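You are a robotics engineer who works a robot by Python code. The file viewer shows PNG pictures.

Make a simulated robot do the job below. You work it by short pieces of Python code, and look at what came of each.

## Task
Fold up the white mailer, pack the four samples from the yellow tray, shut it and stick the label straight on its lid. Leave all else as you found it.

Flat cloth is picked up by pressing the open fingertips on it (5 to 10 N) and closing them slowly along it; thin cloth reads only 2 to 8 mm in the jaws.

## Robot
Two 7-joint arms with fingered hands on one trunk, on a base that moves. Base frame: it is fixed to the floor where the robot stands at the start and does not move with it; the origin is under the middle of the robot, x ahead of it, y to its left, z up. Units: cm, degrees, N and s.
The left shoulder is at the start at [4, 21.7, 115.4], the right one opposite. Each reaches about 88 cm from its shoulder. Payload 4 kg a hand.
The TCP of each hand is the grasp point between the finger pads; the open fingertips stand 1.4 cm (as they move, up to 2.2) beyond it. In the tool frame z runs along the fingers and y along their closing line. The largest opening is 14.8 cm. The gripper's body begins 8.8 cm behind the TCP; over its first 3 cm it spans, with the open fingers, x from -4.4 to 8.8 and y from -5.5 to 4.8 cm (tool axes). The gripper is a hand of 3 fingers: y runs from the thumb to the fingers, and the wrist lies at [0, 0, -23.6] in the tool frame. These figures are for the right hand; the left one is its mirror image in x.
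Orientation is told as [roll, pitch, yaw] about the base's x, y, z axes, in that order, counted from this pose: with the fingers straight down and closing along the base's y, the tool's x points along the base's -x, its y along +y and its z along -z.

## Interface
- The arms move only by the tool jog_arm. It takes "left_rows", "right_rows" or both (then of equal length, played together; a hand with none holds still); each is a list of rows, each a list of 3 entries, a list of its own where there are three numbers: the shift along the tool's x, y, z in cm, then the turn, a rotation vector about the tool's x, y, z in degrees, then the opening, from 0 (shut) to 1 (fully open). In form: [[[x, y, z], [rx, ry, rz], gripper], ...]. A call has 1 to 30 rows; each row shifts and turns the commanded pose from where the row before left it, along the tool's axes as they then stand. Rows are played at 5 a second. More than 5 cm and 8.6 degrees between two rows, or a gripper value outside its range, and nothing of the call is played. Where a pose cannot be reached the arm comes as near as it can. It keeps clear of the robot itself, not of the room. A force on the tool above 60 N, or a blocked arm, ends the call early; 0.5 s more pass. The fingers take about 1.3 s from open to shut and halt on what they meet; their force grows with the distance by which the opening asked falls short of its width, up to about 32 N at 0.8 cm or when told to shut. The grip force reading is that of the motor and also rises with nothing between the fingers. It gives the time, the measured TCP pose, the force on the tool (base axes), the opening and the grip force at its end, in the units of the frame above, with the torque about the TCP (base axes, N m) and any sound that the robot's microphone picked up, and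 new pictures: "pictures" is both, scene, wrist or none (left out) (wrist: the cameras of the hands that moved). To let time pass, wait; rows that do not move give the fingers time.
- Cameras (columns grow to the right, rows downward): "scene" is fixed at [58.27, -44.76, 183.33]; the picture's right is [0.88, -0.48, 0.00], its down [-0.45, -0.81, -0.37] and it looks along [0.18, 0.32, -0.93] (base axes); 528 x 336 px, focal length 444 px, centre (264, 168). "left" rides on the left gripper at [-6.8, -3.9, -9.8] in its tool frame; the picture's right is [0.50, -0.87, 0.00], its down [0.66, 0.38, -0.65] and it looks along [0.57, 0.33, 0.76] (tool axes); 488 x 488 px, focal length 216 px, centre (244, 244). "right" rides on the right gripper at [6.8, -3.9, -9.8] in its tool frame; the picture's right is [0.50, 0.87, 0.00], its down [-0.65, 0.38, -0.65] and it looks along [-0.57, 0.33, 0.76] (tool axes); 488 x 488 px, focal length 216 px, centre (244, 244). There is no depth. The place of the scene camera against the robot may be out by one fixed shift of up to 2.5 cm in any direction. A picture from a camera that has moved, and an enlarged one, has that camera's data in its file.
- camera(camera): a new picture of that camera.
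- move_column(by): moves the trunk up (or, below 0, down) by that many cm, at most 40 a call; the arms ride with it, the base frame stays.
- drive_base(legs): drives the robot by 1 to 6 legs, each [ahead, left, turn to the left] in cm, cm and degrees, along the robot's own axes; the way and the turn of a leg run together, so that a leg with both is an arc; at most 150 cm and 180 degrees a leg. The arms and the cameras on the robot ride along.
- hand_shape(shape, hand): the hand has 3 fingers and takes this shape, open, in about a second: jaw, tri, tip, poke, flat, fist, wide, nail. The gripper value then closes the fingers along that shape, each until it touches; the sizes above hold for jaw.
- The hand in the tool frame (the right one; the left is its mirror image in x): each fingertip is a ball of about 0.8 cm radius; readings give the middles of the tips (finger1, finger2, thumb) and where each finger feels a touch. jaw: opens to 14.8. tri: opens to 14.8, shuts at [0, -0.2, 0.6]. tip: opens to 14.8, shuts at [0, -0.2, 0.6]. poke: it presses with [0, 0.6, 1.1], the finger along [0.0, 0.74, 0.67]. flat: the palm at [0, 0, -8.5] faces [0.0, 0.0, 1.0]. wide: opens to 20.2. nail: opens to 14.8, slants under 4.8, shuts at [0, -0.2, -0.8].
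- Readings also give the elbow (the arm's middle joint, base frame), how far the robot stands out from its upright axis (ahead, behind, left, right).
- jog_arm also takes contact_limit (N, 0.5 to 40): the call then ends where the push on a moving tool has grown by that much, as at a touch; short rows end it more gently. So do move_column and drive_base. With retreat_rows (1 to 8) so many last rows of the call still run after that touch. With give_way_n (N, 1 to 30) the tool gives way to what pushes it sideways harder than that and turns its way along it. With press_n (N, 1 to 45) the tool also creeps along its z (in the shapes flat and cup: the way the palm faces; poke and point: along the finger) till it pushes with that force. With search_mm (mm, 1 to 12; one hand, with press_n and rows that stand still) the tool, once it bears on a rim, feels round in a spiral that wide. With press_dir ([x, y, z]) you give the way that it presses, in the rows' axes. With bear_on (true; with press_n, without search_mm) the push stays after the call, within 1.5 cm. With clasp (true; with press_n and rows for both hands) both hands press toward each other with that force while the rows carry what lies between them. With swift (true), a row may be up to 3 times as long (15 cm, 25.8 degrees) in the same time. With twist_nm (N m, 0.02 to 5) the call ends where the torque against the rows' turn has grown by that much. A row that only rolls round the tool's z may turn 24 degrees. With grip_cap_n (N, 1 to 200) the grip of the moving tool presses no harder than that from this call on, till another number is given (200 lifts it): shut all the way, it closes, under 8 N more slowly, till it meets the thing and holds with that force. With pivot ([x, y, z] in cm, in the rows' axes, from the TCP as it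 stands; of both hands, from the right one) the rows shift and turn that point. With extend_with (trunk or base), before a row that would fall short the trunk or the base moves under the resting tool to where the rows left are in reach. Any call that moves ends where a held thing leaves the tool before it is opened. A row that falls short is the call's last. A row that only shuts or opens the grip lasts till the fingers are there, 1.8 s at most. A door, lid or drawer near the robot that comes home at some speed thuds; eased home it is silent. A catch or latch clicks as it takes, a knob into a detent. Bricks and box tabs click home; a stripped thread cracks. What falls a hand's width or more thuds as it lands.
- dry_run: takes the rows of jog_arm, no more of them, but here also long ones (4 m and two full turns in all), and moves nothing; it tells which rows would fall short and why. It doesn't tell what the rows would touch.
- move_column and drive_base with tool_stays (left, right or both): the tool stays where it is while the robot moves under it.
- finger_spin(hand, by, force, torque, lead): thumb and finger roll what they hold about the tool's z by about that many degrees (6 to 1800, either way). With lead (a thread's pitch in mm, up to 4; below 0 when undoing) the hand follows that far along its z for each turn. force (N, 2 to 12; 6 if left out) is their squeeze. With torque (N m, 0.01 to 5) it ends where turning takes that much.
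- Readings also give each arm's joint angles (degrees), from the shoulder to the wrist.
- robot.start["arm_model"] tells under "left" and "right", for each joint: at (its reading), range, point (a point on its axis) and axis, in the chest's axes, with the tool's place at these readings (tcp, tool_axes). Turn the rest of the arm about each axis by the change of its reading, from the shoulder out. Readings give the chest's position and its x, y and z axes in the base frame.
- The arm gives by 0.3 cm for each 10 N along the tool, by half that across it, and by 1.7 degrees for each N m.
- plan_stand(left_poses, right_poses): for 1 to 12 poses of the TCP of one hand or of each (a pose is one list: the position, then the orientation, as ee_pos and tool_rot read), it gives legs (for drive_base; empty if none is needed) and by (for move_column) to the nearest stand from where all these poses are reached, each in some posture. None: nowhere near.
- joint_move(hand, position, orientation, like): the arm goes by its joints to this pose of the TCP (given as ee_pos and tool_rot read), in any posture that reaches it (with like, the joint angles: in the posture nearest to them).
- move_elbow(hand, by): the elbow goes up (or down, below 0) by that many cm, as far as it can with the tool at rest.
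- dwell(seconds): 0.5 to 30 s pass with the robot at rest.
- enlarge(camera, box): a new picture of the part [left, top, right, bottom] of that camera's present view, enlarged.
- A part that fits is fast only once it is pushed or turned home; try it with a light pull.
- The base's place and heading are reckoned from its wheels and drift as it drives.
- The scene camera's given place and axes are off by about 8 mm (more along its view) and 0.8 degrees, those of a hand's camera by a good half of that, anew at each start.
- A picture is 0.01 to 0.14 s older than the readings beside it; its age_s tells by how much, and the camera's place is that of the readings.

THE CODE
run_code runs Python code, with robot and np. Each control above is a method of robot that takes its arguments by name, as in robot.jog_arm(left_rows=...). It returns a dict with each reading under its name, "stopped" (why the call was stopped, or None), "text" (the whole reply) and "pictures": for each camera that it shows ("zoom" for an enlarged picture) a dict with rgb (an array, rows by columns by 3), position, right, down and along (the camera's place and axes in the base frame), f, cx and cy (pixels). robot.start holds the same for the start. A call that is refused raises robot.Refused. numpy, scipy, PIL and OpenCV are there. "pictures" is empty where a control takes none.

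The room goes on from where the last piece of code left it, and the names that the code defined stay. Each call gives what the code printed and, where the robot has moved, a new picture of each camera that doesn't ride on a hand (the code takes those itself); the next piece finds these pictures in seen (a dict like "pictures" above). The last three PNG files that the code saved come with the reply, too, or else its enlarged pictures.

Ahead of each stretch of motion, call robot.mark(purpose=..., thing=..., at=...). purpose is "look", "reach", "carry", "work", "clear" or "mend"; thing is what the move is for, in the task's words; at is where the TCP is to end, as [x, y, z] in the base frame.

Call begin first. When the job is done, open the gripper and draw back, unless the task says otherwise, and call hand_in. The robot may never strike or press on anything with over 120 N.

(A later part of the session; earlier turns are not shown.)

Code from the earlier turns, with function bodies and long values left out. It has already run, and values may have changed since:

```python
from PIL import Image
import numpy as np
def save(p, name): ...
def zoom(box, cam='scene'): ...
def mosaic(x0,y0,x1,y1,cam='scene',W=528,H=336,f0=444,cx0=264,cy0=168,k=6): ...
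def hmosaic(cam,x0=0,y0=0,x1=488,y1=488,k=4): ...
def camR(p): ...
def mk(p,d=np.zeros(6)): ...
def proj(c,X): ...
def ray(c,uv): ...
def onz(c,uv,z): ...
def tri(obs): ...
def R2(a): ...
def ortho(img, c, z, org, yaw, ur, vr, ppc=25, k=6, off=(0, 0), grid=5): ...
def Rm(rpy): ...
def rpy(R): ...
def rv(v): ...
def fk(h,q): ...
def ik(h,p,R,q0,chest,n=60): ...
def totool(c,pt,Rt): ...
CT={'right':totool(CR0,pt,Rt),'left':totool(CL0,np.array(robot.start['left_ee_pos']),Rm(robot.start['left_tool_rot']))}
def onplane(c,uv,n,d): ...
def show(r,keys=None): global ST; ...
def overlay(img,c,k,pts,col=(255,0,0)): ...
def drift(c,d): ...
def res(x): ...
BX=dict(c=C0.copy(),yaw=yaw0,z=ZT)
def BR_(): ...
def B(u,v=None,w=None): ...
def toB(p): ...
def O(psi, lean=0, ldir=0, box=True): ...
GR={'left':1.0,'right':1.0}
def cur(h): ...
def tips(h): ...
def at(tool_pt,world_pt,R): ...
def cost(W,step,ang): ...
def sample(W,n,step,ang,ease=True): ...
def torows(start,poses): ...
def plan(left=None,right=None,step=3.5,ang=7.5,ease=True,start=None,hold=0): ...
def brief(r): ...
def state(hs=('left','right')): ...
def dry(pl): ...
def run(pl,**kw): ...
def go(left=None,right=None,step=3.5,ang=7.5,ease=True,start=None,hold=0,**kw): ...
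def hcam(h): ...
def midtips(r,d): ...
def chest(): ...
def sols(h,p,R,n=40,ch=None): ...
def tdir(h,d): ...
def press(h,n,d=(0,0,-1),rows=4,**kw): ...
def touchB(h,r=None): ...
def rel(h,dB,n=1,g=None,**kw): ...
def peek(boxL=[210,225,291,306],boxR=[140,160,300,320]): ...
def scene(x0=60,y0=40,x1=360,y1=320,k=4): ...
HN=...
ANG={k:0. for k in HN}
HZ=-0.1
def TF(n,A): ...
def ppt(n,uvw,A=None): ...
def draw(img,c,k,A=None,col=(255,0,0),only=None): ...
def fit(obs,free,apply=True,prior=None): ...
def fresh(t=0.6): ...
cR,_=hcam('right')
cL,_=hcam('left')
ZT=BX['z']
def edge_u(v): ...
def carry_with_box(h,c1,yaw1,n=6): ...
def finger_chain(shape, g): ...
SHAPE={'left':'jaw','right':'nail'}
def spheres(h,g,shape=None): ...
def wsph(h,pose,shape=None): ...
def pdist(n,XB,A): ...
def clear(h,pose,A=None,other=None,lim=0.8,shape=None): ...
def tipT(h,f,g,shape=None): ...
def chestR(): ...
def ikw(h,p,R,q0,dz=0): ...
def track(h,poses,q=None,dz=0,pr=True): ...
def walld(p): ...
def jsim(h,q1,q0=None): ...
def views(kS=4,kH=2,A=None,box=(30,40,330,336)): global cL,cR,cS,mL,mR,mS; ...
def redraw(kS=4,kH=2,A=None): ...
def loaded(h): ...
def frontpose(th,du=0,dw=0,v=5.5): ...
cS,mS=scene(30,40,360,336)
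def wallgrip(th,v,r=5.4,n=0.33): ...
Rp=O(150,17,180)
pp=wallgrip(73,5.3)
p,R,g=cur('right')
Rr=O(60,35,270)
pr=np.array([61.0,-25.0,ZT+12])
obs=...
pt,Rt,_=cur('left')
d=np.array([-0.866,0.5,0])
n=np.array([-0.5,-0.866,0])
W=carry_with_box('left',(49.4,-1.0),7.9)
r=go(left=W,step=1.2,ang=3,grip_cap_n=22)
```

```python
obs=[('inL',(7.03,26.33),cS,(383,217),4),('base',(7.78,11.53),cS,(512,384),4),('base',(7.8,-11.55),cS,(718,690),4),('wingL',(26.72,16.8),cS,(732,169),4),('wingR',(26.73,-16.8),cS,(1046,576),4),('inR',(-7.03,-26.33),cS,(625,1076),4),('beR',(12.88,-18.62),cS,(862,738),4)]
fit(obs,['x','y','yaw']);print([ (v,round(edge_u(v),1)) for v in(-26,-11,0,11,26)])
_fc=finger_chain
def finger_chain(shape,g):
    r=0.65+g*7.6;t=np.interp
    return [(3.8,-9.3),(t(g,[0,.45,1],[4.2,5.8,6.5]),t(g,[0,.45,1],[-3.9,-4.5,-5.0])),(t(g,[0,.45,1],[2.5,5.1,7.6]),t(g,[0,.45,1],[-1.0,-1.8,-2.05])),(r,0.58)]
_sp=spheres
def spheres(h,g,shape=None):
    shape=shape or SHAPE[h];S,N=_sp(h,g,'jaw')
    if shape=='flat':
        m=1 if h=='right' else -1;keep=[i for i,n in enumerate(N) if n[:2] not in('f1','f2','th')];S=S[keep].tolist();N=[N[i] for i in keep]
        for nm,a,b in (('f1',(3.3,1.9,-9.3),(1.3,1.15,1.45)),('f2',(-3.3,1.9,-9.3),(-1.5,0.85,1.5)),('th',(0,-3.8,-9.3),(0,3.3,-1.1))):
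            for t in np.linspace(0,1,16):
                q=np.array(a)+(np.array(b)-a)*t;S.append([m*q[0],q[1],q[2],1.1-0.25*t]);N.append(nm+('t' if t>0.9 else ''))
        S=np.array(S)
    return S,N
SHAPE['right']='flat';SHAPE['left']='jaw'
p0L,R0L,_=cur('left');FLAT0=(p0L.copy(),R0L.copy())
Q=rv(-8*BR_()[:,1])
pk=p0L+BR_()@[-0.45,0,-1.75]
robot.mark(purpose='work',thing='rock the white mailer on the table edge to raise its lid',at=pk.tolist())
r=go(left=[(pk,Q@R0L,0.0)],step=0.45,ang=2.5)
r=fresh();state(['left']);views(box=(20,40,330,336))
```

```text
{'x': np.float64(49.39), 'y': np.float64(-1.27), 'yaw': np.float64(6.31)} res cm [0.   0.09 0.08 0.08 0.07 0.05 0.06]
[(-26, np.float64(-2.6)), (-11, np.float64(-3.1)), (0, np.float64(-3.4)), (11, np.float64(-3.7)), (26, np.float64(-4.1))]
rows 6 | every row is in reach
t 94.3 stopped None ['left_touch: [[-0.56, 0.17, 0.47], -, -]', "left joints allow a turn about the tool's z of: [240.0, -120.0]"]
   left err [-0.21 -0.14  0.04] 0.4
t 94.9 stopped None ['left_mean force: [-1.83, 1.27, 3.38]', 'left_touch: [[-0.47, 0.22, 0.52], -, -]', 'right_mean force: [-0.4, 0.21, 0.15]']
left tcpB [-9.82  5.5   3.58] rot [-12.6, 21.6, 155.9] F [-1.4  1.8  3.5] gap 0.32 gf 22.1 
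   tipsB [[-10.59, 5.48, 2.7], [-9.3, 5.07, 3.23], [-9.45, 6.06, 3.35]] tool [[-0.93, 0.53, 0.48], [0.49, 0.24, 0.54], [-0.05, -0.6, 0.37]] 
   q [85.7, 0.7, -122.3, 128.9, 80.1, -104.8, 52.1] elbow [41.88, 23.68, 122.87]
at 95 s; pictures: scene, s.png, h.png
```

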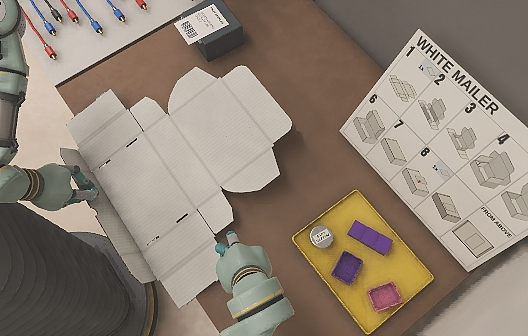

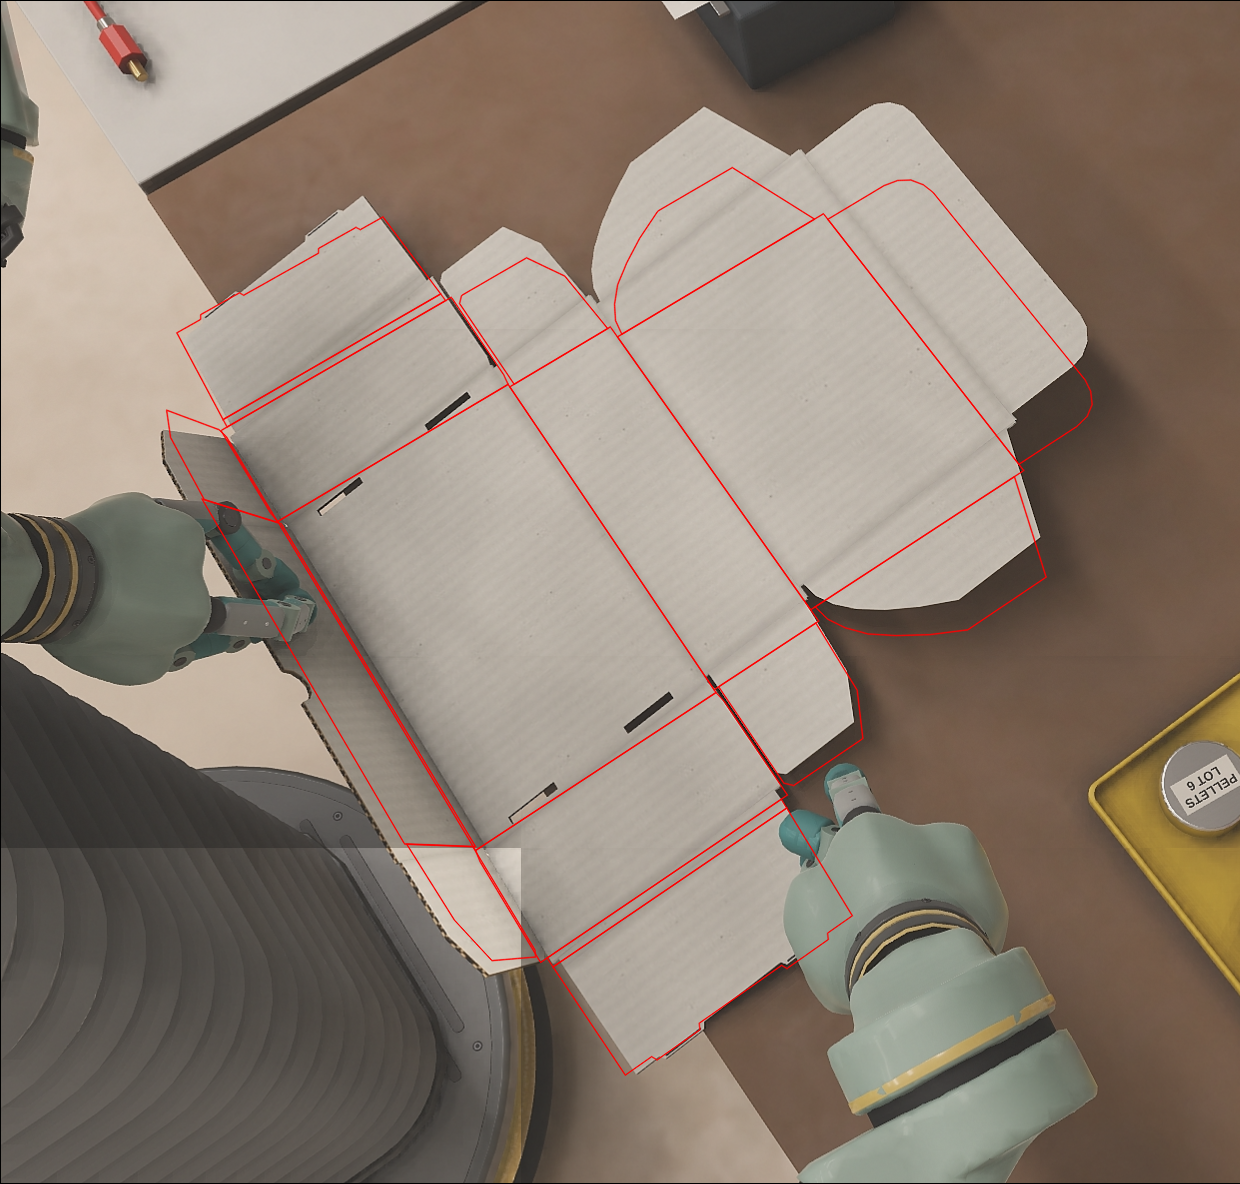

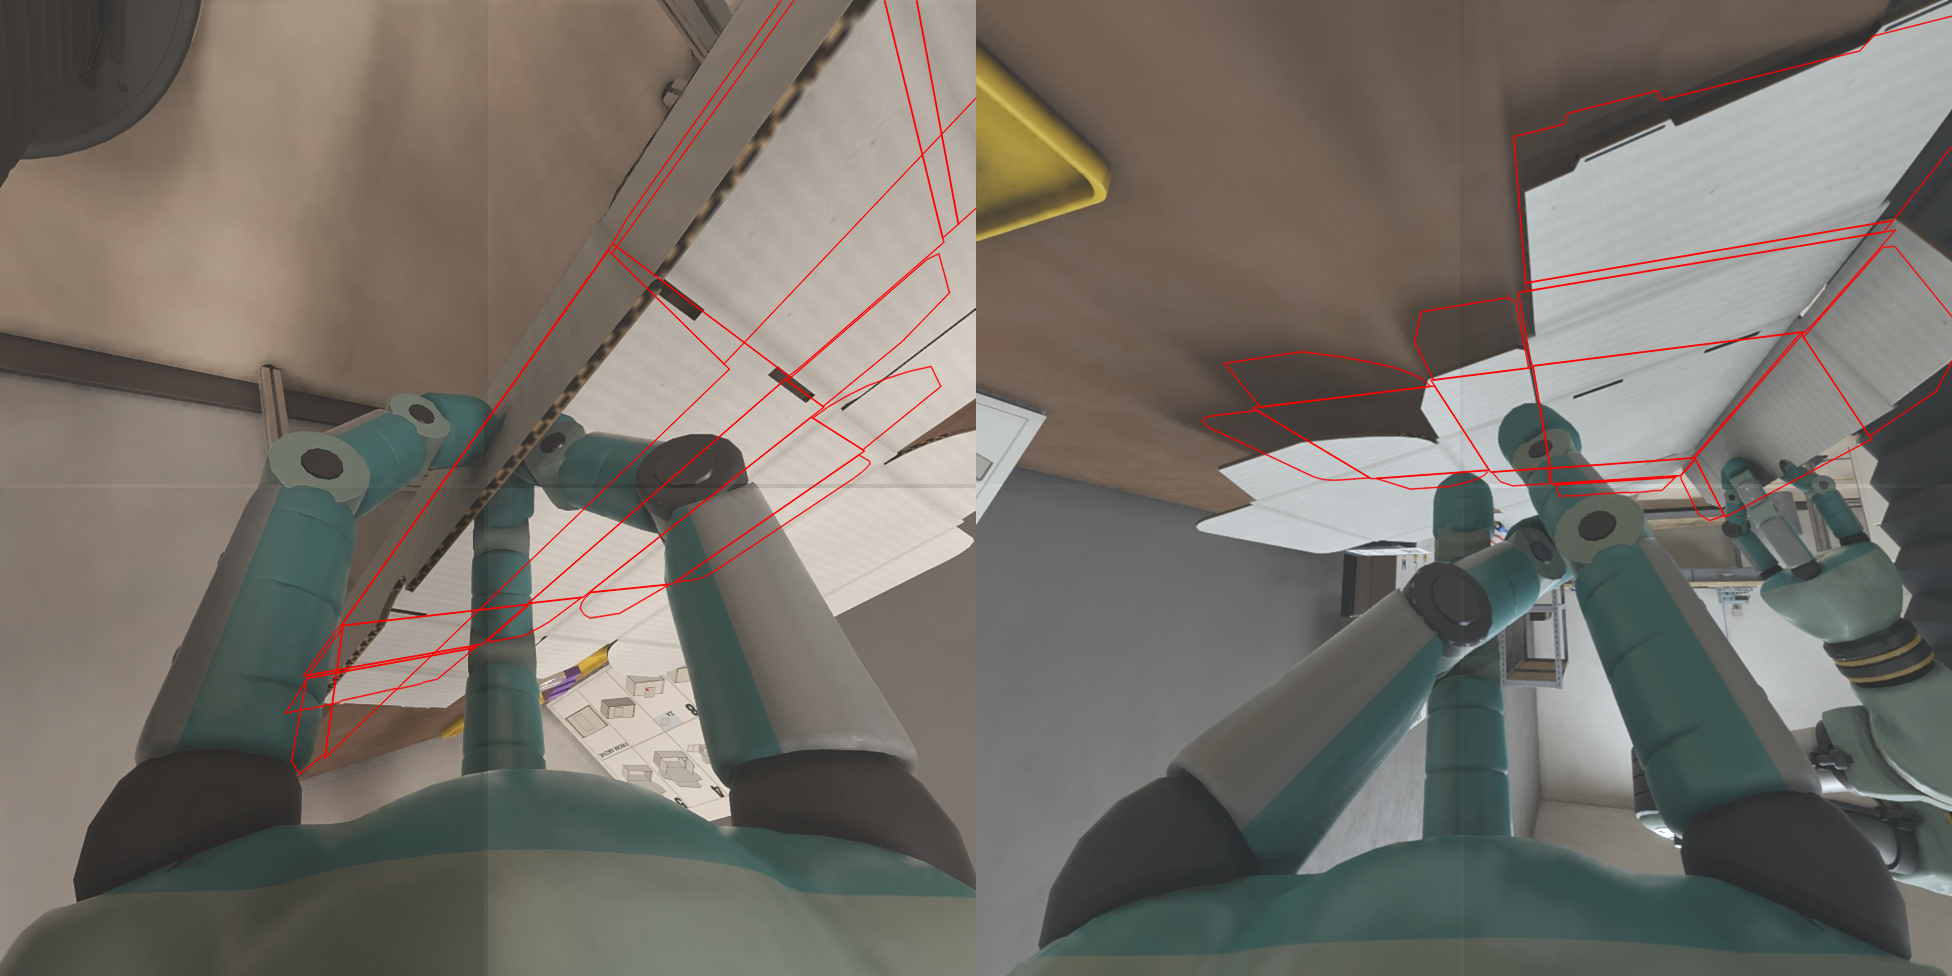

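```python
ANG['tilt']=0.;PIV=[-3.4]
def TF(n,A):
    if n=='base':
        R=rv([0,-A.get('tilt',0),0]);p=np.array([PIV[0],0,-0.2]);return R,p-R@p
    par,p,a=HN[n];R,t=TF(par,A);p=np.array([*p,HZ]);Ri=rv(np.array([*a,0.])*A[n]);return R@Ri,t+R@(p-Ri@p)
ANG['tilt']=15.
obs=[('inL',(7.03,26.33),cS,(362,196),4),('base',(7.78,11.53),cS,(493,364),4),('base',(7.8,-11.55),cS,(709,677),4),('wingL',(26.72,16.8),cS,(704,107),4),('wingR',(26.73,-16.8),cS,(1040,537),4),('beR',(12.88,-18.62),cS,(854,722),4),('lid',(29.57,-10.67),cS,(1016,421),4),('lid',(29.57,10.67),cS,(803,150),4),
('inR',(7.03,-26.33),cR,(1525-976,190),2),('wingR',(26.73,-16.8),cR,(1219-976,467),2),('beR',(12.88,-18.62),cR,(1427-976,382),2),('beR',(14.16,-16.14),cR,(1421-976,409),2)]
fit(obs,['x','y','yaw','tilt','back','lid'])
print(ppt('beR',(12.88,-18.62)),ppt('wingR',(21.24,-16.8)),ppt('inR',(7.03,-26.33)))
F2=np.array([-1.5,0.85,1.5]);F1f=np.array([1.3,1.15,1.45])
print((BR_().T@O(180,58,268)@np.array([F1f,F2]).T).T)
def backpose(th,dv=0,dw=0,r=5.7,e=1.0):
    a=np.radians(th);R=O(180,np.interp(th,[30,90,135],[58,52,42]),np.interp(th,[30,90,135],[266,282,275]))
    return (at(F2 if (BR_().T@R@F2)[0]<(BR_().T@R@F1f)[0] else F1f,B(7.65+r*np.cos(a)+e*np.sin(a),-9.3+dv,-0.1+r*np.sin(a)-e*np.cos(a)+dw),R),R,1.0)
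preR=[backpose(31,-11.5,5),backpose(31,-11,0.6),backpose(31,-5,0),backpose(31)]
for P in preR: print('pre',clear('right',P,lim=1.0))
RH=O(150,30,180);pH=at(midtips(4.1,330),B(-0.8,-5,0.85),RH);HL=(pH,RH,0.45)
for th in (31,45,60,75,90,105,120,133):
    A=dict(tilt=0,back=th,lid=0);print(th,clear('right',backpose(th),A,HL),'|| L',clear('left',HL,A))
track('right',preR+[backpose(t) for t in (60,90,120,133)]);track('left',[HL])
dry(plan(right=preR+[backpose(t) for t in (60,90,120,133)],step=5))
```

```text
{'x': np.float64(49.52), 'y': np.float64(-1.27), 'yaw': np.float64(6.51), 'tilt': np.float64(14.25), 'back': np.float64(0.24), 'lid': np.float64(-2.49)} res cm [0.22 0.24 0.14 0.1  0.09 0.09 0.09 0.18 0.38 0.06 0.06 0.09]
[ 12.32396378 -18.62         4.02250641] [ 20.48804436 -16.8          5.8358233 ] [  6.65977149 -26.33         2.56150277]
[[ 1.36102547  0.59754081 -1.70456876]
 [-1.44081025  0.84497257 -1.55967534]]
pre 
pre 
pre f2~beR -1.0i, tht~table 0.7
pre f2~back -0.2o, f2~beR -1.0i, f1~wingR -0.7o, tht~table 0.7
31 f2~back -0.9i, f2~lid 0.3o, f2~beR -0.7i, f1~wingR -0.7o, tht~table 0.7 || L f11~base -0.3o, f11~front -0.3o, f22~table 0.2
45 f2~back -1.0o, f2~lid -0.0o, f2~beR -0.7i, cam~wingR -1.3i || L f11~base -0.3o, f11~front -0.3o, f22~table 0.2
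60 f2~back -0.8o, f2~lid -0.3o, f2~beR -1.0i, th~wingR -1.0i || L f11~base -0.3o, f11~front -0.3o, f22~table 0.2
75 f2~back -0.5o, f2~lid -0.2o, f2~beR -0.4o, body~wingR -1.0o || L f11~base -0.3o, f11~front -0.3o, f22~table 0.2
90 f2~back -0.0o, f2~lid 0.1o, f2~beR 0.1o, f2~wingR -0.1o || L f11~base -0.3o, f11~front -0.3o, f22~table 0.2
105 f2t~back 0.0o, f2~lid 0.3o, f2~beR 0.3o, f2~wingR 0.3o || L f11~base -0.3o, f11~front -0.3o, f22~table 0.2
120 f2t~back 0.1o, f2~lid 0.5o, f2~beR 0.6o, f2~wingR 0.6o || L f11~base -0.3o, f11~front -0.3o, f22~table 0.2
133 f2t~back 0.0o, f2t~lid 0.6o, f2~wingR 0.8o || L f11~base -0.3o, f11~front -0.3o, wrist-15~lid 0.5i, wrist-23.6~tuck -2.7i, f22~table 0.2
[  60   42  -62   43  -82   99 -132] err 0.0 elbow [ 40 -41 114] wall 21
[  59   37  -63   33  -82  100 -140] err 0.0 elbow [ 41 -38 112] wall 24
[  55   37  -60   46  -81   88 -126] err 0.0 elbow [ 40 -38 110] wall 24
[  53   35  -59   54  -82   81 -117] err 0.0 elbow [ 40 -37 109] wall 25
[  58   35  -64   55  -84   88 -112] err 0.0 elbow [ 41 -37 111] wall 25
[  61   37  -68   60  -87   93 -107] err 0.0 elbow [ 41 -38 113] wall 24
[ 58  44 -67  80 -92  82 -90] err 0.0 elbow [ 39 -42 113] wall 21
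[ 57  46 -68  86 -95  78 -84] err 0.0 elbow [ 38 -43 113] wall 20
[  79  -10 -118  101   76  -99   34] err 0.0 elbow [ 41  17 119] wall 78
rows 26 | every row is in reach
at 95 s; pictures: scene
```

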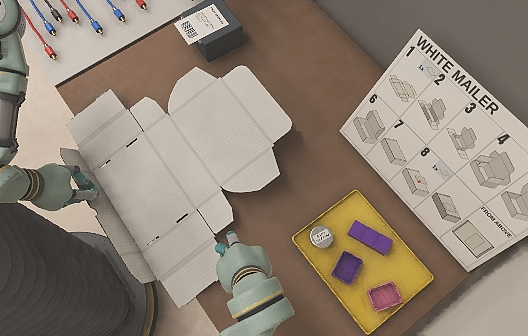

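```python
def pushed(h,pose,pans,var,A,lo=0,hi=136,stepd=1.0):
    # smallest angle of var, coming down from hi, at which the hand does not cut pans
    X,r,N=wsph(h,pose);XB=toB(X);A=dict(ANG,**A)
    for a in np.arange(hi,lo-0.1,-stepd):
        A[var]=a
        for n in pans:
            R,t=TF(n,A);q=(XB-t)@R;near=np.abs(q[:,2]+0.1)<r+0.1
            if near.any():
                d,_=pdist(n,XB[near],A);d=d-r[near]
                if d.min()<0: return a+stepd,np.array(N)[near][d.argmin()]
    return lo,''
def backpose(th,dv=0,dw=0,r=5.7,e=1.0,psi=None,lean=None,ld=None):
    a=np.radians(th);R=O(psi,lean,ld)
    T=F2 if (BR_().T@R@F2)[0]<(BR_().T@R@F1f)[0] else F1f
    return (at(T,B(7.65+r*np.cos(a)+e*np.sin(a),-10.0+dv,-0.1+r*np.sin(a)-e*np.cos(a)+dw),R),R,1.0)
for psi in (120,150,180):
  for th,lean,ld in ((33,64,270),(45,68,274),(60,68,280),(75,62,285),(90,55,285),(133,42,275)):
    P=backpose(th,psi=psi,lean=lean,ld=ld);A=dict(tilt=0,lid=0)
    tb,w1=pushed('right',P,['back','lid'],'back',A,hi=150);A['back']=tb
    X,r_,N=wsph('right',P)
    q,e,pts=ikw('right',P[0],P[1],[55,37,-60,46,-81,88,-90])
    print(psi,th,'wall',tb,w1,'ear',pushed('right',P,['beR'],'beR',A,hi=90,stepd=3),'wing',pushed('right',P,['wingR'],'wingR',A,hi=90,stepd=3),'low %.1f %s'%((X[:,2]-r_).min()-ZT,N[(X[:,2]-r_).argmin()]),'q4 %d e %.1f'%(q[3],e))
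```

```text
120 33 wall 44.0 f2 ear (np.float64(33.0), np.str_('f2')) wing (0, '') low -1.0 f1t q4 30 e 0.0
120 45 wall 53.0 f2 ear (np.float64(21.0), np.str_('f2')) wing (0, '') low -0.1 f1t q4 10 e 0.2
120 60 wall 64.0 f2 ear (np.float64(15.0), np.str_('f2')) wing (0, '') low 0.9 cam q4 10 e 0.6
120 75 wall 77.0 f2 ear (np.float64(18.0), np.str_('tht')) wing (np.float64(3.0), np.str_('f2')) low 1.9 f1t q4 23 e 0.0
120 90 wall 90.0 f2t ear (np.float64(27.0), np.str_('tht')) wing (0, '') low 2.5 f1t q4 49 e 0.0
120 133 wall 137.0 f1t ear (np.float64(21.0), np.str_('f1t')) wing (0, '') low 2.2 f1t q4 84 e 0.0
150 33 wall 42.0 f2 ear (np.float64(30.0), np.str_('f2')) wing (0, '') low -0.2 f1t q4 33 e 0.0
150 45 wall 52.0 f2 ear (np.float64(21.0), np.str_('f2')) wing (0, '') low 0.7 tht q4 10 e 0.1
150 60 wall 64.0 f2 ear (np.float64(12.0), np.str_('f2')) wing (0, '') low 1.6 f1t q4 10 e 0.6
150 75 wall 77.0 f2 ear (0, '') wing (0, '') low 2.4 f1t q4 24 e 0.0
150 90 wall 90.0 f2 ear (0, '') wing (0, '') low 3.0 f1t q4 49 e 0.0
150 133 wall 133.0 f2t ear (0, '') wing (0, '') low 2.7 f1t q4 84 e 0.0
180 33 wall 40.0 f2 ear (np.float64(24.0), np.str_('f2')) wing (np.float64(6.0), np.str_('cam')) low 0.3 tht q4 38 e 0.0
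180 45 wall 50.0 f2 ear (np.float64(18.0), np.str_('f2')) wing (np.float64(9.0), np.str_('th')) low 1.0 tht q4 24 e 0.0
180 60 wall 63.0 f2 ear (np.float64(9.0), np.str_('f2')) wing (0, '') low 2.0 tht q4 10 e 0.2
180 75 wall 76.0 f2 ear (np.float64(3.0), np.str_('f2')) wing (0, '') low 3.1 tht q4 30 e 0.0
180 90 wall 90.0 f2t ear (0, '') wing (0, '') low 3.9 f1t q4 51 e 0.0
180 133 wall 133.0 f2t ear (0, '') wing (0, '') low 3.6 f1t q4 86 e 0.0
at 95 s; pictures: none, as the robot has not moved
```

```python
_bp=backpose
def backpose(th,dv=0,dw=0):
    T=[33,45,60,75,90,133]
    return _bp(th,dv,dw+np.interp(th,[33,45],[0.15,0]),psi=180,lean=np.interp(th,T,[62,65,65,61,55,42]),ld=np.interp(th,T,[269,271,275,282,285,275]))
P=backpose(33,-11,6)
preR=[(P[0],O(140,52,270),1.0),backpose(33,-11,1.2),backpose(33,-6,0),backpose(33)]
pl=plan(right=preR,step=2.2,ang=8)
for P in pl['right'][1][::2]: print(toB(P[0]).round(1),clear('right',P,lim=1.0))
robot.mark(purpose='reach',thing='back wall of the white mailer',at=preR[-1][0].tolist())
assert dry(pl);r=run(pl)
r=fresh();state();print(touchB('right',r));views(box=(20,40,330,336))
```

```text
[  9.  -25.1  11.3] 
[ 10.4 -24.3  11.3] 
[ 11.8 -23.5  11.1] 
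[ 12.9 -22.8  10.9] 
[ 13.8 -22.3  10.6] 
[ 14.3 -22.   10.2] 
[ 14.4 -21.9   9.7] 
[ 14.4 -21.9   8. ] 
[ 14.4 -21.9   5.8] 
[ 14.4 -20.6   4.3] f2t~beR 0.6o
[ 14.4 -15.7   3.8] f2~beR -0.9i, tht~table 0.7
[ 14.4 -11.8   3.8] f2~back 0.3o, f2~beR -1.0i, f1~wingR 0.2o, tht~table 0.7
rows 24 | right hand would fall short: row 18 (row 18: the arm is stretched; short by 0.9 cm and 7.0 degrees; another posture of the arm reaches the last pose; with extend_with the robot looks for a place from which the rows are in reach)
Traceback (most recent call last):
  File "code51", line 11, in <module>
    assert dry(pl);r=run(pl)
           ~~~^^^^
AssertionError
at 95 s; pictures: scene
```

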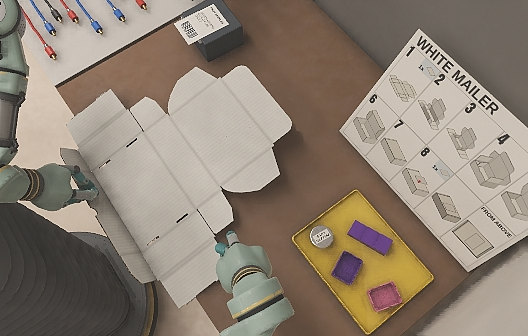

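```python
def bp2(dv,dw,lean,ld,psi=180): return _bp(33,dv,dw+0.15,psi=psi,lean=lean,ld=ld)
preR=[bp2(-11,6,50,262,140),bp2(-11,1.0,58,257),bp2(-6,0,60,262),backpose(33)]
pl=plan(right=preR,step=2.2,ang=8)
for P in pl['right'][1][-9:]: print(toB(P[0]).round(1),clear('right',P,lim=1.0))
robot.mark(purpose='reach',thing='back wall of the white mailer',at=preR[-1][0].tolist())
assert dry(pl);r=run(pl)
r=fresh();state();print(touchB('right',r));views(box=(20,40,330,336))
```

```text
[ 14.3 -22.2   6.8] 
[ 14.2 -22.1   5.9] 
[ 14.1 -21.9   5.2] 
[ 14.1 -20.6   4.6] f2t~beR 0.7o
[ 14.2 -18.    4.1] f2~beR -0.3o
[ 14.3 -15.7   3.9] f2~beR -0.9o, tht~table 1.0
[ 14.3 -13.6   3.8] f2~beR -0.9i, f1~wingR 0.9o, tht~table 0.8
[ 14.4 -11.8   3.8] f2~back 0.3o, f2~beR -1.0i, f1~wingR 0.1o, tht~table 0.8
[ 14.4 -10.9   3.8] f2~back -0.0o, f2~beR -1.0i, f1~wingR -0.2o, tht~table 0.7
rows 24 | every row is in reach
t 100.3 stopped None ['left_touch: [[-0.48, 0.2, 0.45], -, -]', 'right_touch: [-, [-3.35, 0.91, -6.36], [-0.74, -0.37, -4.65]]', "right joints allow a turn about the tool's z of: [300.0, -40.0]"]
   right err [-0.11 -0.04 -0.22] 0.5
t 100.9 stopped None ['left_mean force: [-2.71, 1.72, 0.89]', 'left_touch: [[-0.5, 0.22, 0.51], -, -]', 'right_mean force: [2.07, -1.79, -0.01]', 'right_touch: [-, -, [-0.78, -0.48, -4.5]]']
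left tcpB [-9.9   5.67  3.49] rot [-12.7, 21.4, 156.1] F [-2.3  2.5  0.2] gap 0.28 gf 22.4 
   tipsB [[-10.67, 5.64, 2.61], [-9.39, 5.37, 3.18], [-9.42, 6.25, 3.15]] tool [[-0.93, 0.53, 0.48], [0.44, 0.11, 0.5], [-0.01, -0.65, 0.52]] 
   q [85.6, 0.7, -122.4, 128.9, 80.2, -104.7, 52.1] elbow [42.01, 23.81, 122.69]
right tcpB [ 14.33 -11.02   3.58] rot [-62.3, 0.6, -173.8] F [ 2.9 -3.2  0.6] gap 0.01 gf 0.1 
   tipsB [[15.62, -10.31, 1.87], [12.75, -10.05, 2.17], [14.32, -13.26, 1.18]] tool [[1.27, 1.2, 1.44], [-1.6, 0.79, 1.5], [-0.03, 3.17, -0.86]] 
   q [55.0, 32.0, -60.3, 42.9, -79.0, 90.3, -127.4] elbow [40.36, -35.37, 110.06]
[None, None, [13.51, -14.78, 6.09]]
at 101 s; pictures: scene, s.png, h.png
```

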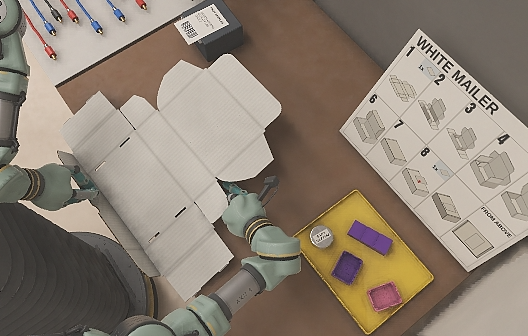

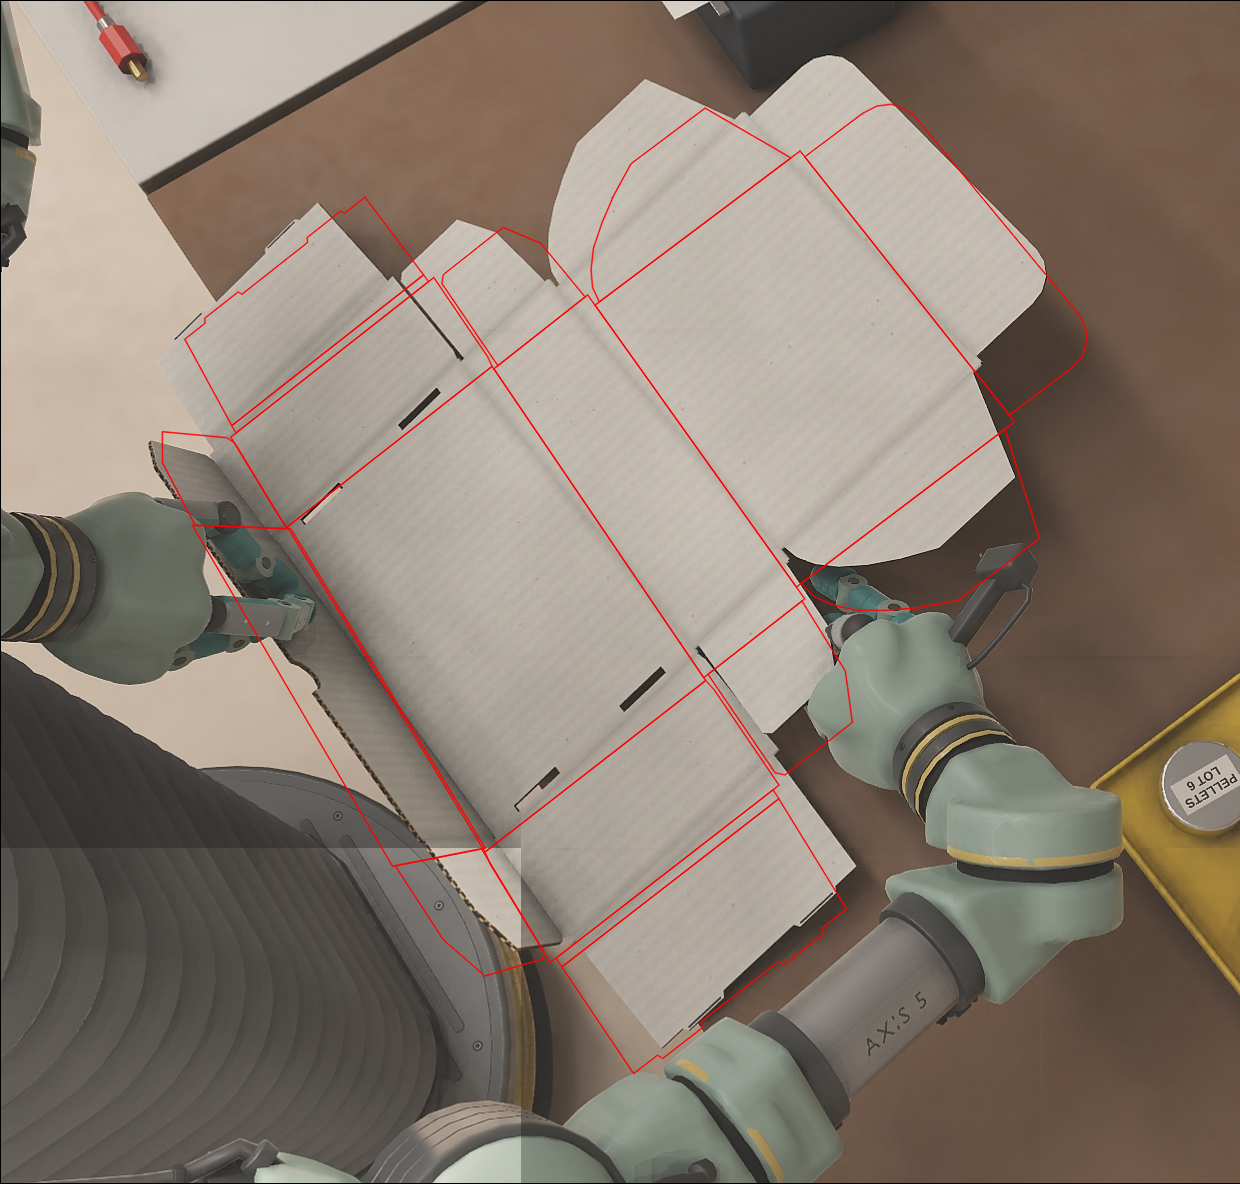

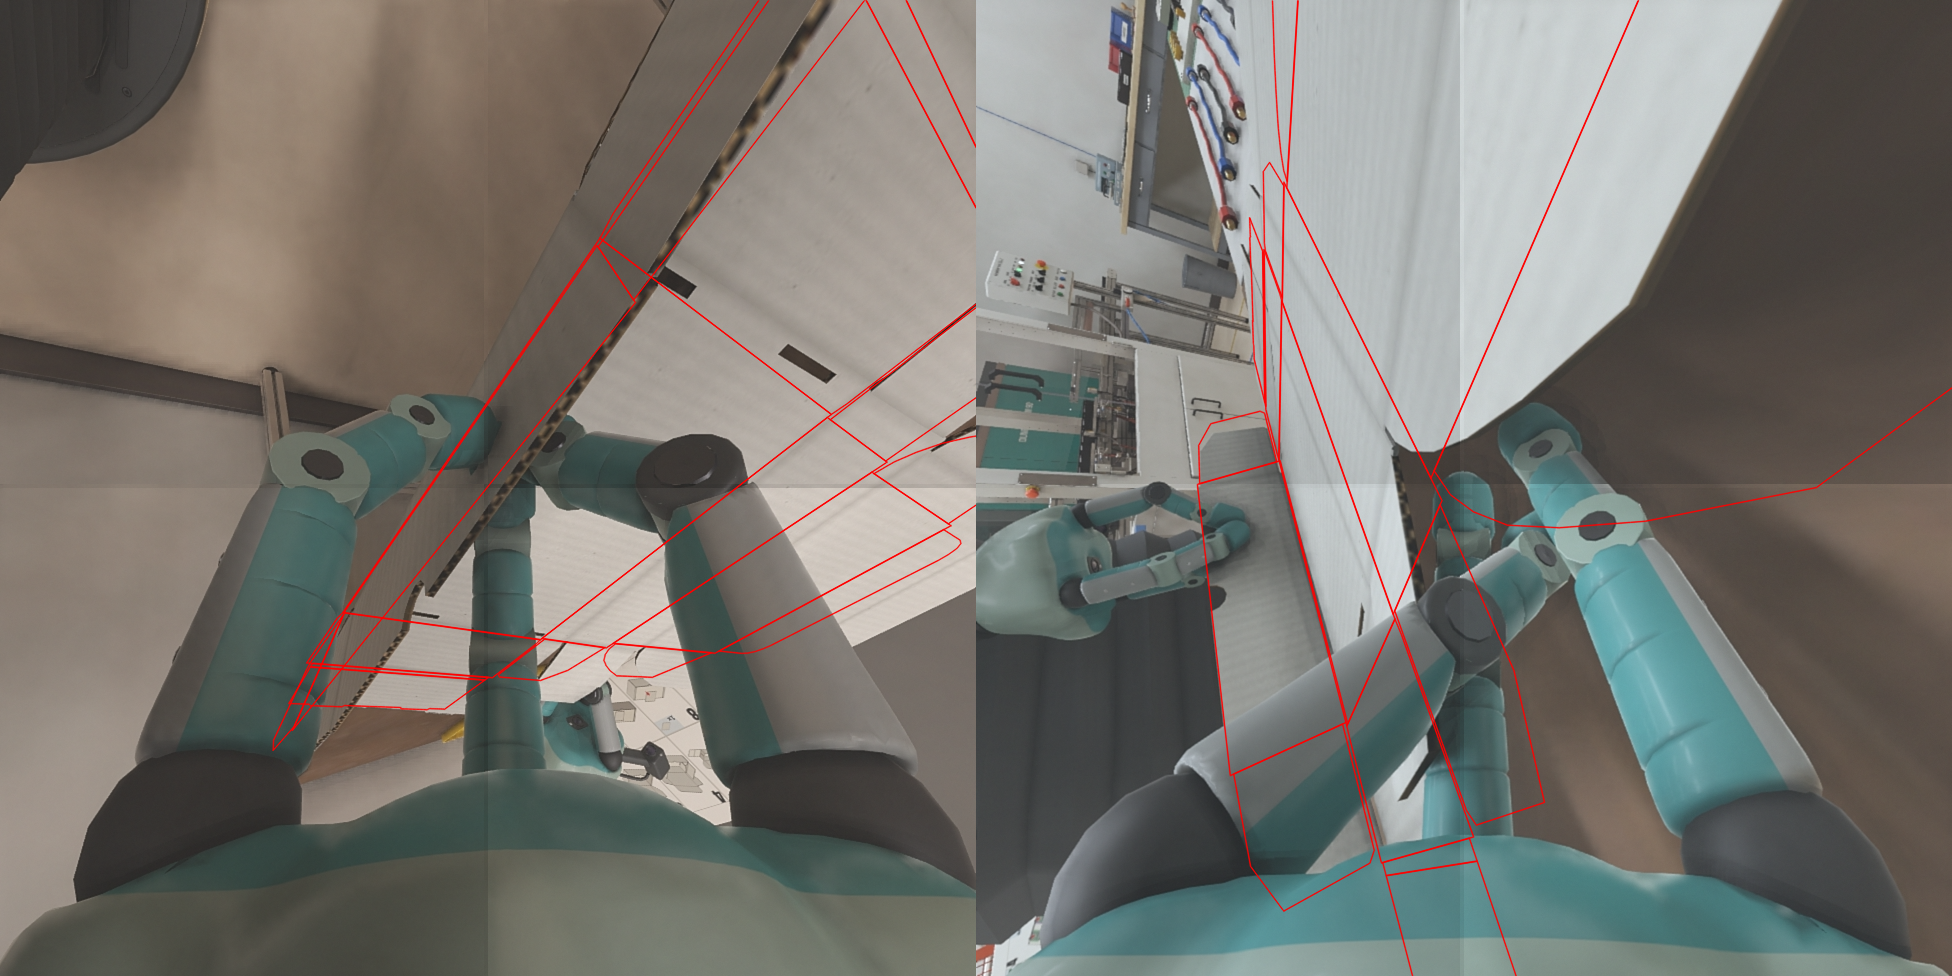

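```python
obs=[('inL',(7.03,26.33),cS,(318,204),4),('base',(7.78,11.53),cS,(461,357),4),('base',(7.8,-11.55),cS,(699,650),4),('wingL',(26.72,16.8),cS,(645,80),4),('wingR',(26.73,-16.8),cS,(1015,477),4),('lid',(29.57,-10.67),cS,(982,364),4),('lid',(29.57,10.67),cS,(745,113),4),('inR',(7.03,-26.33),cS,(856,866),4),('inR',(-7.03,-26.33),cS,(663,1048),4),('beL',(12.88,18.62),cS,(457,220),4),
('wingR',(21.24,-16.8),cR,(1630-976,303),2),('back',(14.64,-11.5),cR,(1395-976,452),2)]
fit(obs,['x','y','yaw','tilt','back','lid','outR','outL'])
redraw();state();print([ (v,round(edge_u(v),1)) for v in(-26,-11,0,11,26)])
print(clear('right',cur('right')))
```

```text
{'x': np.float64(49.1), 'y': np.float64(-0.57), 'yaw': np.float64(10.96), 'tilt': np.float64(17.23), 'back': np.float64(0.88), 'lid': np.float64(-1.78), 'outR': np.float64(-1.0), 'outL': np.float64(-1.41)} res cm [0.12 0.16 0.09 0.18 0.3  0.17 0.16 0.19 0.05 0.17 0.29 0.22]
left tcpB [-9.15  5.65  3.49] rot [-12.7, 21.4, 156.1] F [-2.1  2.7  0.2] gap 0.28 gf 22.4 
   tipsB [[-9.92, 5.68, 2.61], [-8.66, 5.31, 3.18], [-8.62, 6.19, 3.15]] tool [[-0.93, 0.53, 0.48], [0.44, 0.11, 0.5], [-0.01, -0.65, 0.52]] 
   q [85.6, 0.7, -122.4, 128.9, 80.2, -104.7, 52.1] elbow [42.01, 23.81, 122.69]
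right tcpB [ 13.72 -12.87   3.58] rot [-62.3, 0.6, -173.8] F [ 2.6 -3.5  0.6] gap 0.01 gf 0.1 
   tipsB [[15.06, -12.26, 1.87], [12.22, -11.78, 2.17], [13.53, -15.09, 1.18]] tool [[1.27, 1.2, 1.44], [-1.6, 0.79, 1.5], [-0.03, 3.17, -0.86]] 
   q [55.0, 32.0, -60.3, 42.9, -79.0, 90.3, -127.4] elbow [40.36, -35.37, 110.06]
[(-26, np.float64(-4.6)), (-11, np.float64(-3.8)), (0, np.float64(-3.2)), (11, np.float64(-2.6)), (26, np.float64(-1.8))]
f2~beR -1.0o, tht~table 0.5
at 101 s; pictures: s.png, h.png
```

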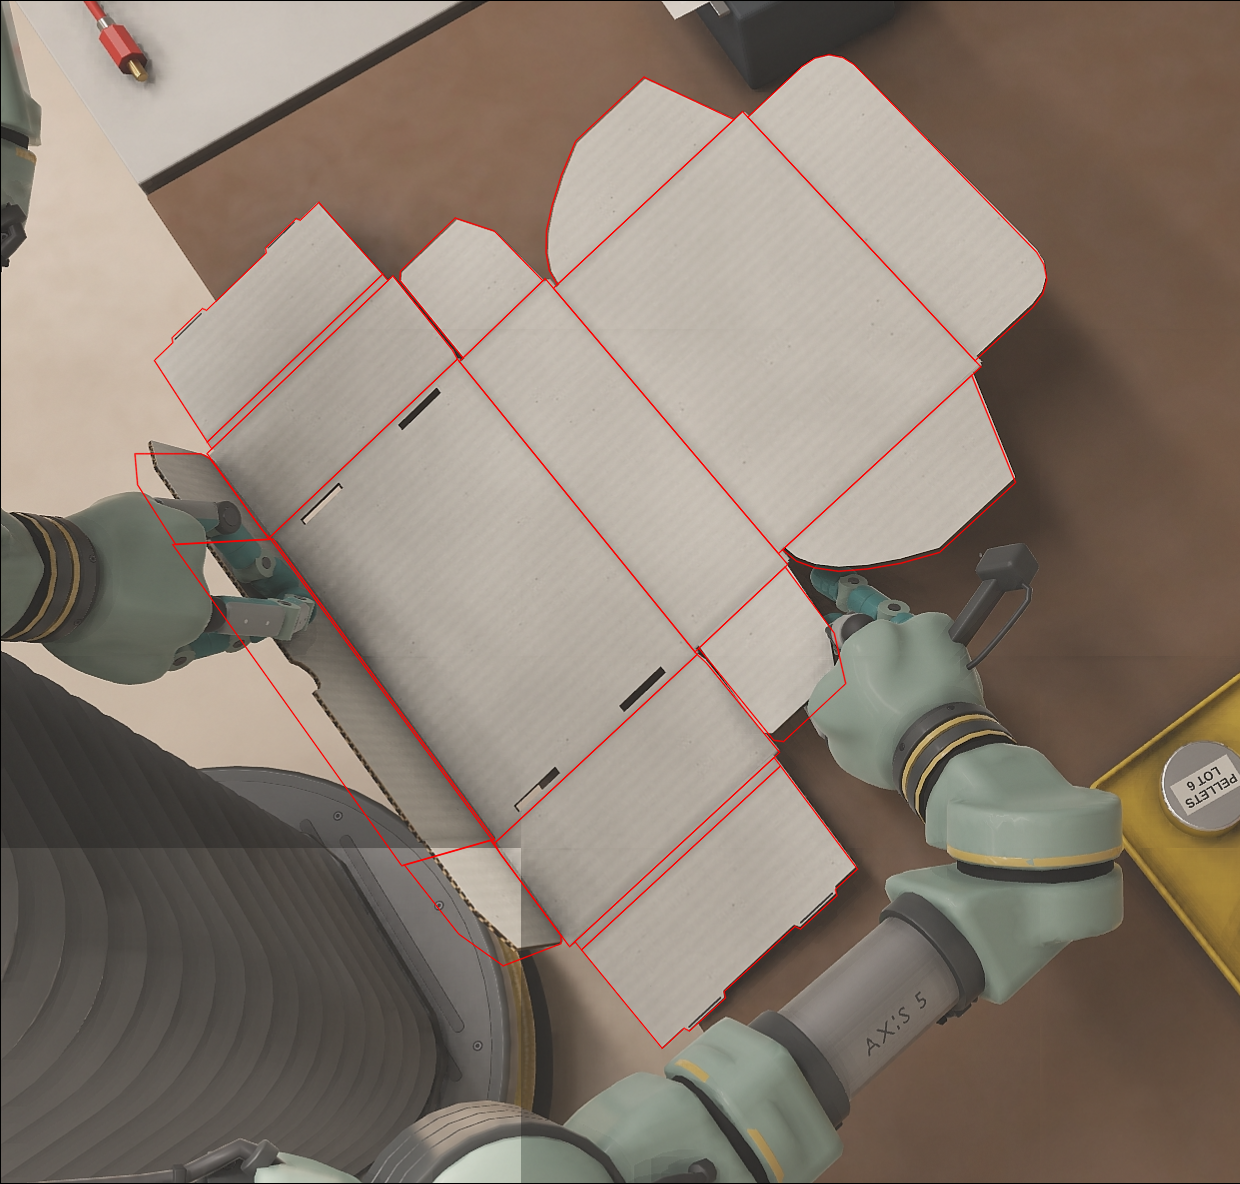

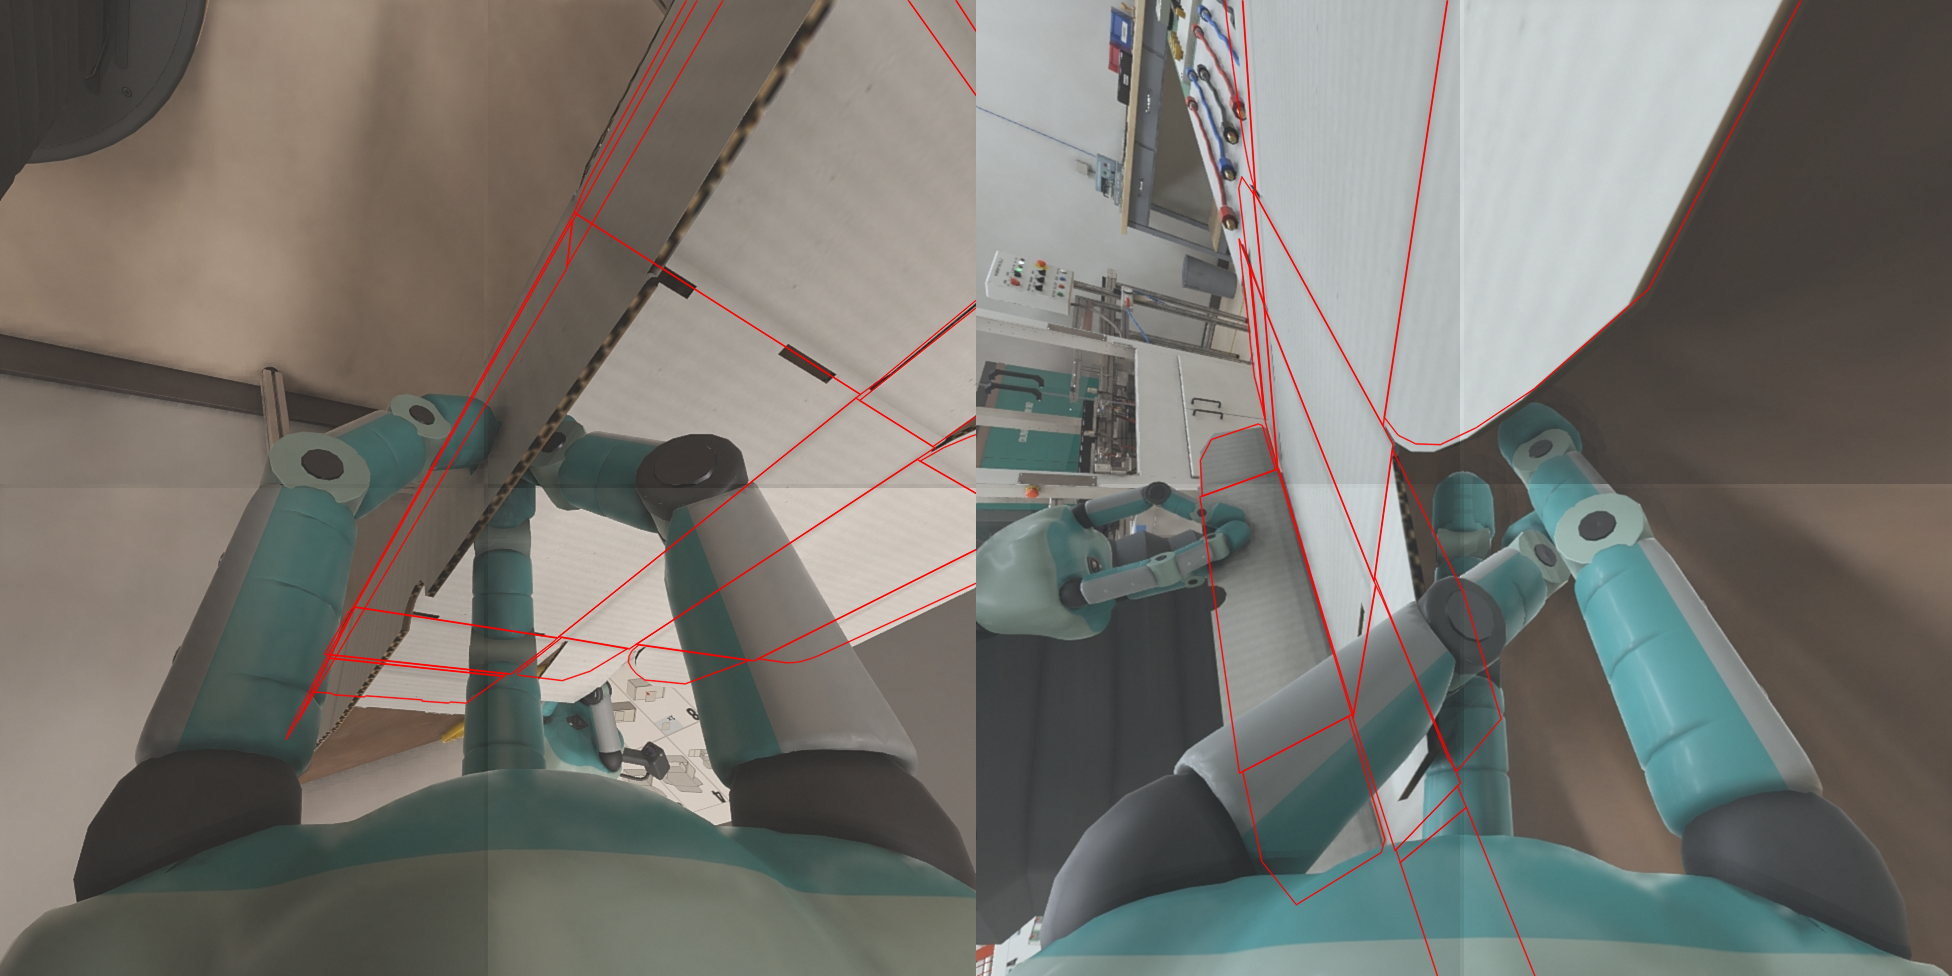

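```python
p,R,g=cur('right')
W=[(p+BR_()@[1.1,0.1,0],R,g),(p+BR_()@[1.15,1.5,0],R,g)]
robot.mark(purpose='mend',thing='back wall of the white mailer',at=W[-1][0].tolist())
r=go(right=W,step=0.7)
r=fresh();state();print(touchB('right',r));views(box=(20,40,330,336))
```

```text
rows 6 | every row is in reach
t 102.8 stopped None ['left_touch: [[-0.47, 0.12, 0.51], -, -]', 'right_touch: [-, [-3.27, 0.83, -6.62], [-0.71, -0.58, -4.64]]', "right joints allow a turn about the tool's z of: [300.0, -40.0]"]
   right err [ 0.1  -0.11  0.03] 0.1
t 103.4 stopped None ['left_mean force: [-3.16, 2.19, 1.42]', 'left_touch: [[-0.48, 0.17, 0.46], -, -]', 'right_mean force: [3.5, -1.88, 0.67]', 'right_touch: [-, -, [-0.71, -0.62, -4.63]]']
left tcpB [-9.16  5.65  3.53] rot [-12.6, 21.5, 156.1] F [-2.8  3.2  1. ] gap 0.31 gf 22.5 
   tipsB [[-9.79, 5.63, 2.68], [-8.67, 5.31, 3.22], [-8.7, 6.1, 3.31]] tool [[-0.78, 0.5, 0.51], [0.44, 0.11, 0.5], [0.03, -0.56, 0.38]] 
   q [85.6, 0.7, -122.4, 128.9, 80.2, -104.7, 52.2] elbow [42.01, 23.81, 122.69]
right tcpB [ 14.97 -11.46   3.61] rot [-62.2, 0.7, -173.8] F [ 2.9 -2.3  1.9] gap 0.01 gf 0.1 
   tipsB [[16.31, -10.86, 1.9], [13.5, -10.38, 2.12], [14.78, -13.97, 1.07]] tool [[1.27, 1.2, 1.44], [-1.57, 0.86, 1.53], [-0.01, 3.42, -1.04]] 
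   q [56.7, 28.8, -61.0, 38.5, -79.4, 91.0, -128.6] elbow [41.24, -33.01, 110.18]
[None, None, [13.91, -15.19, 6.31]]
at 103 s; pictures: scene, s.png, h.png
```

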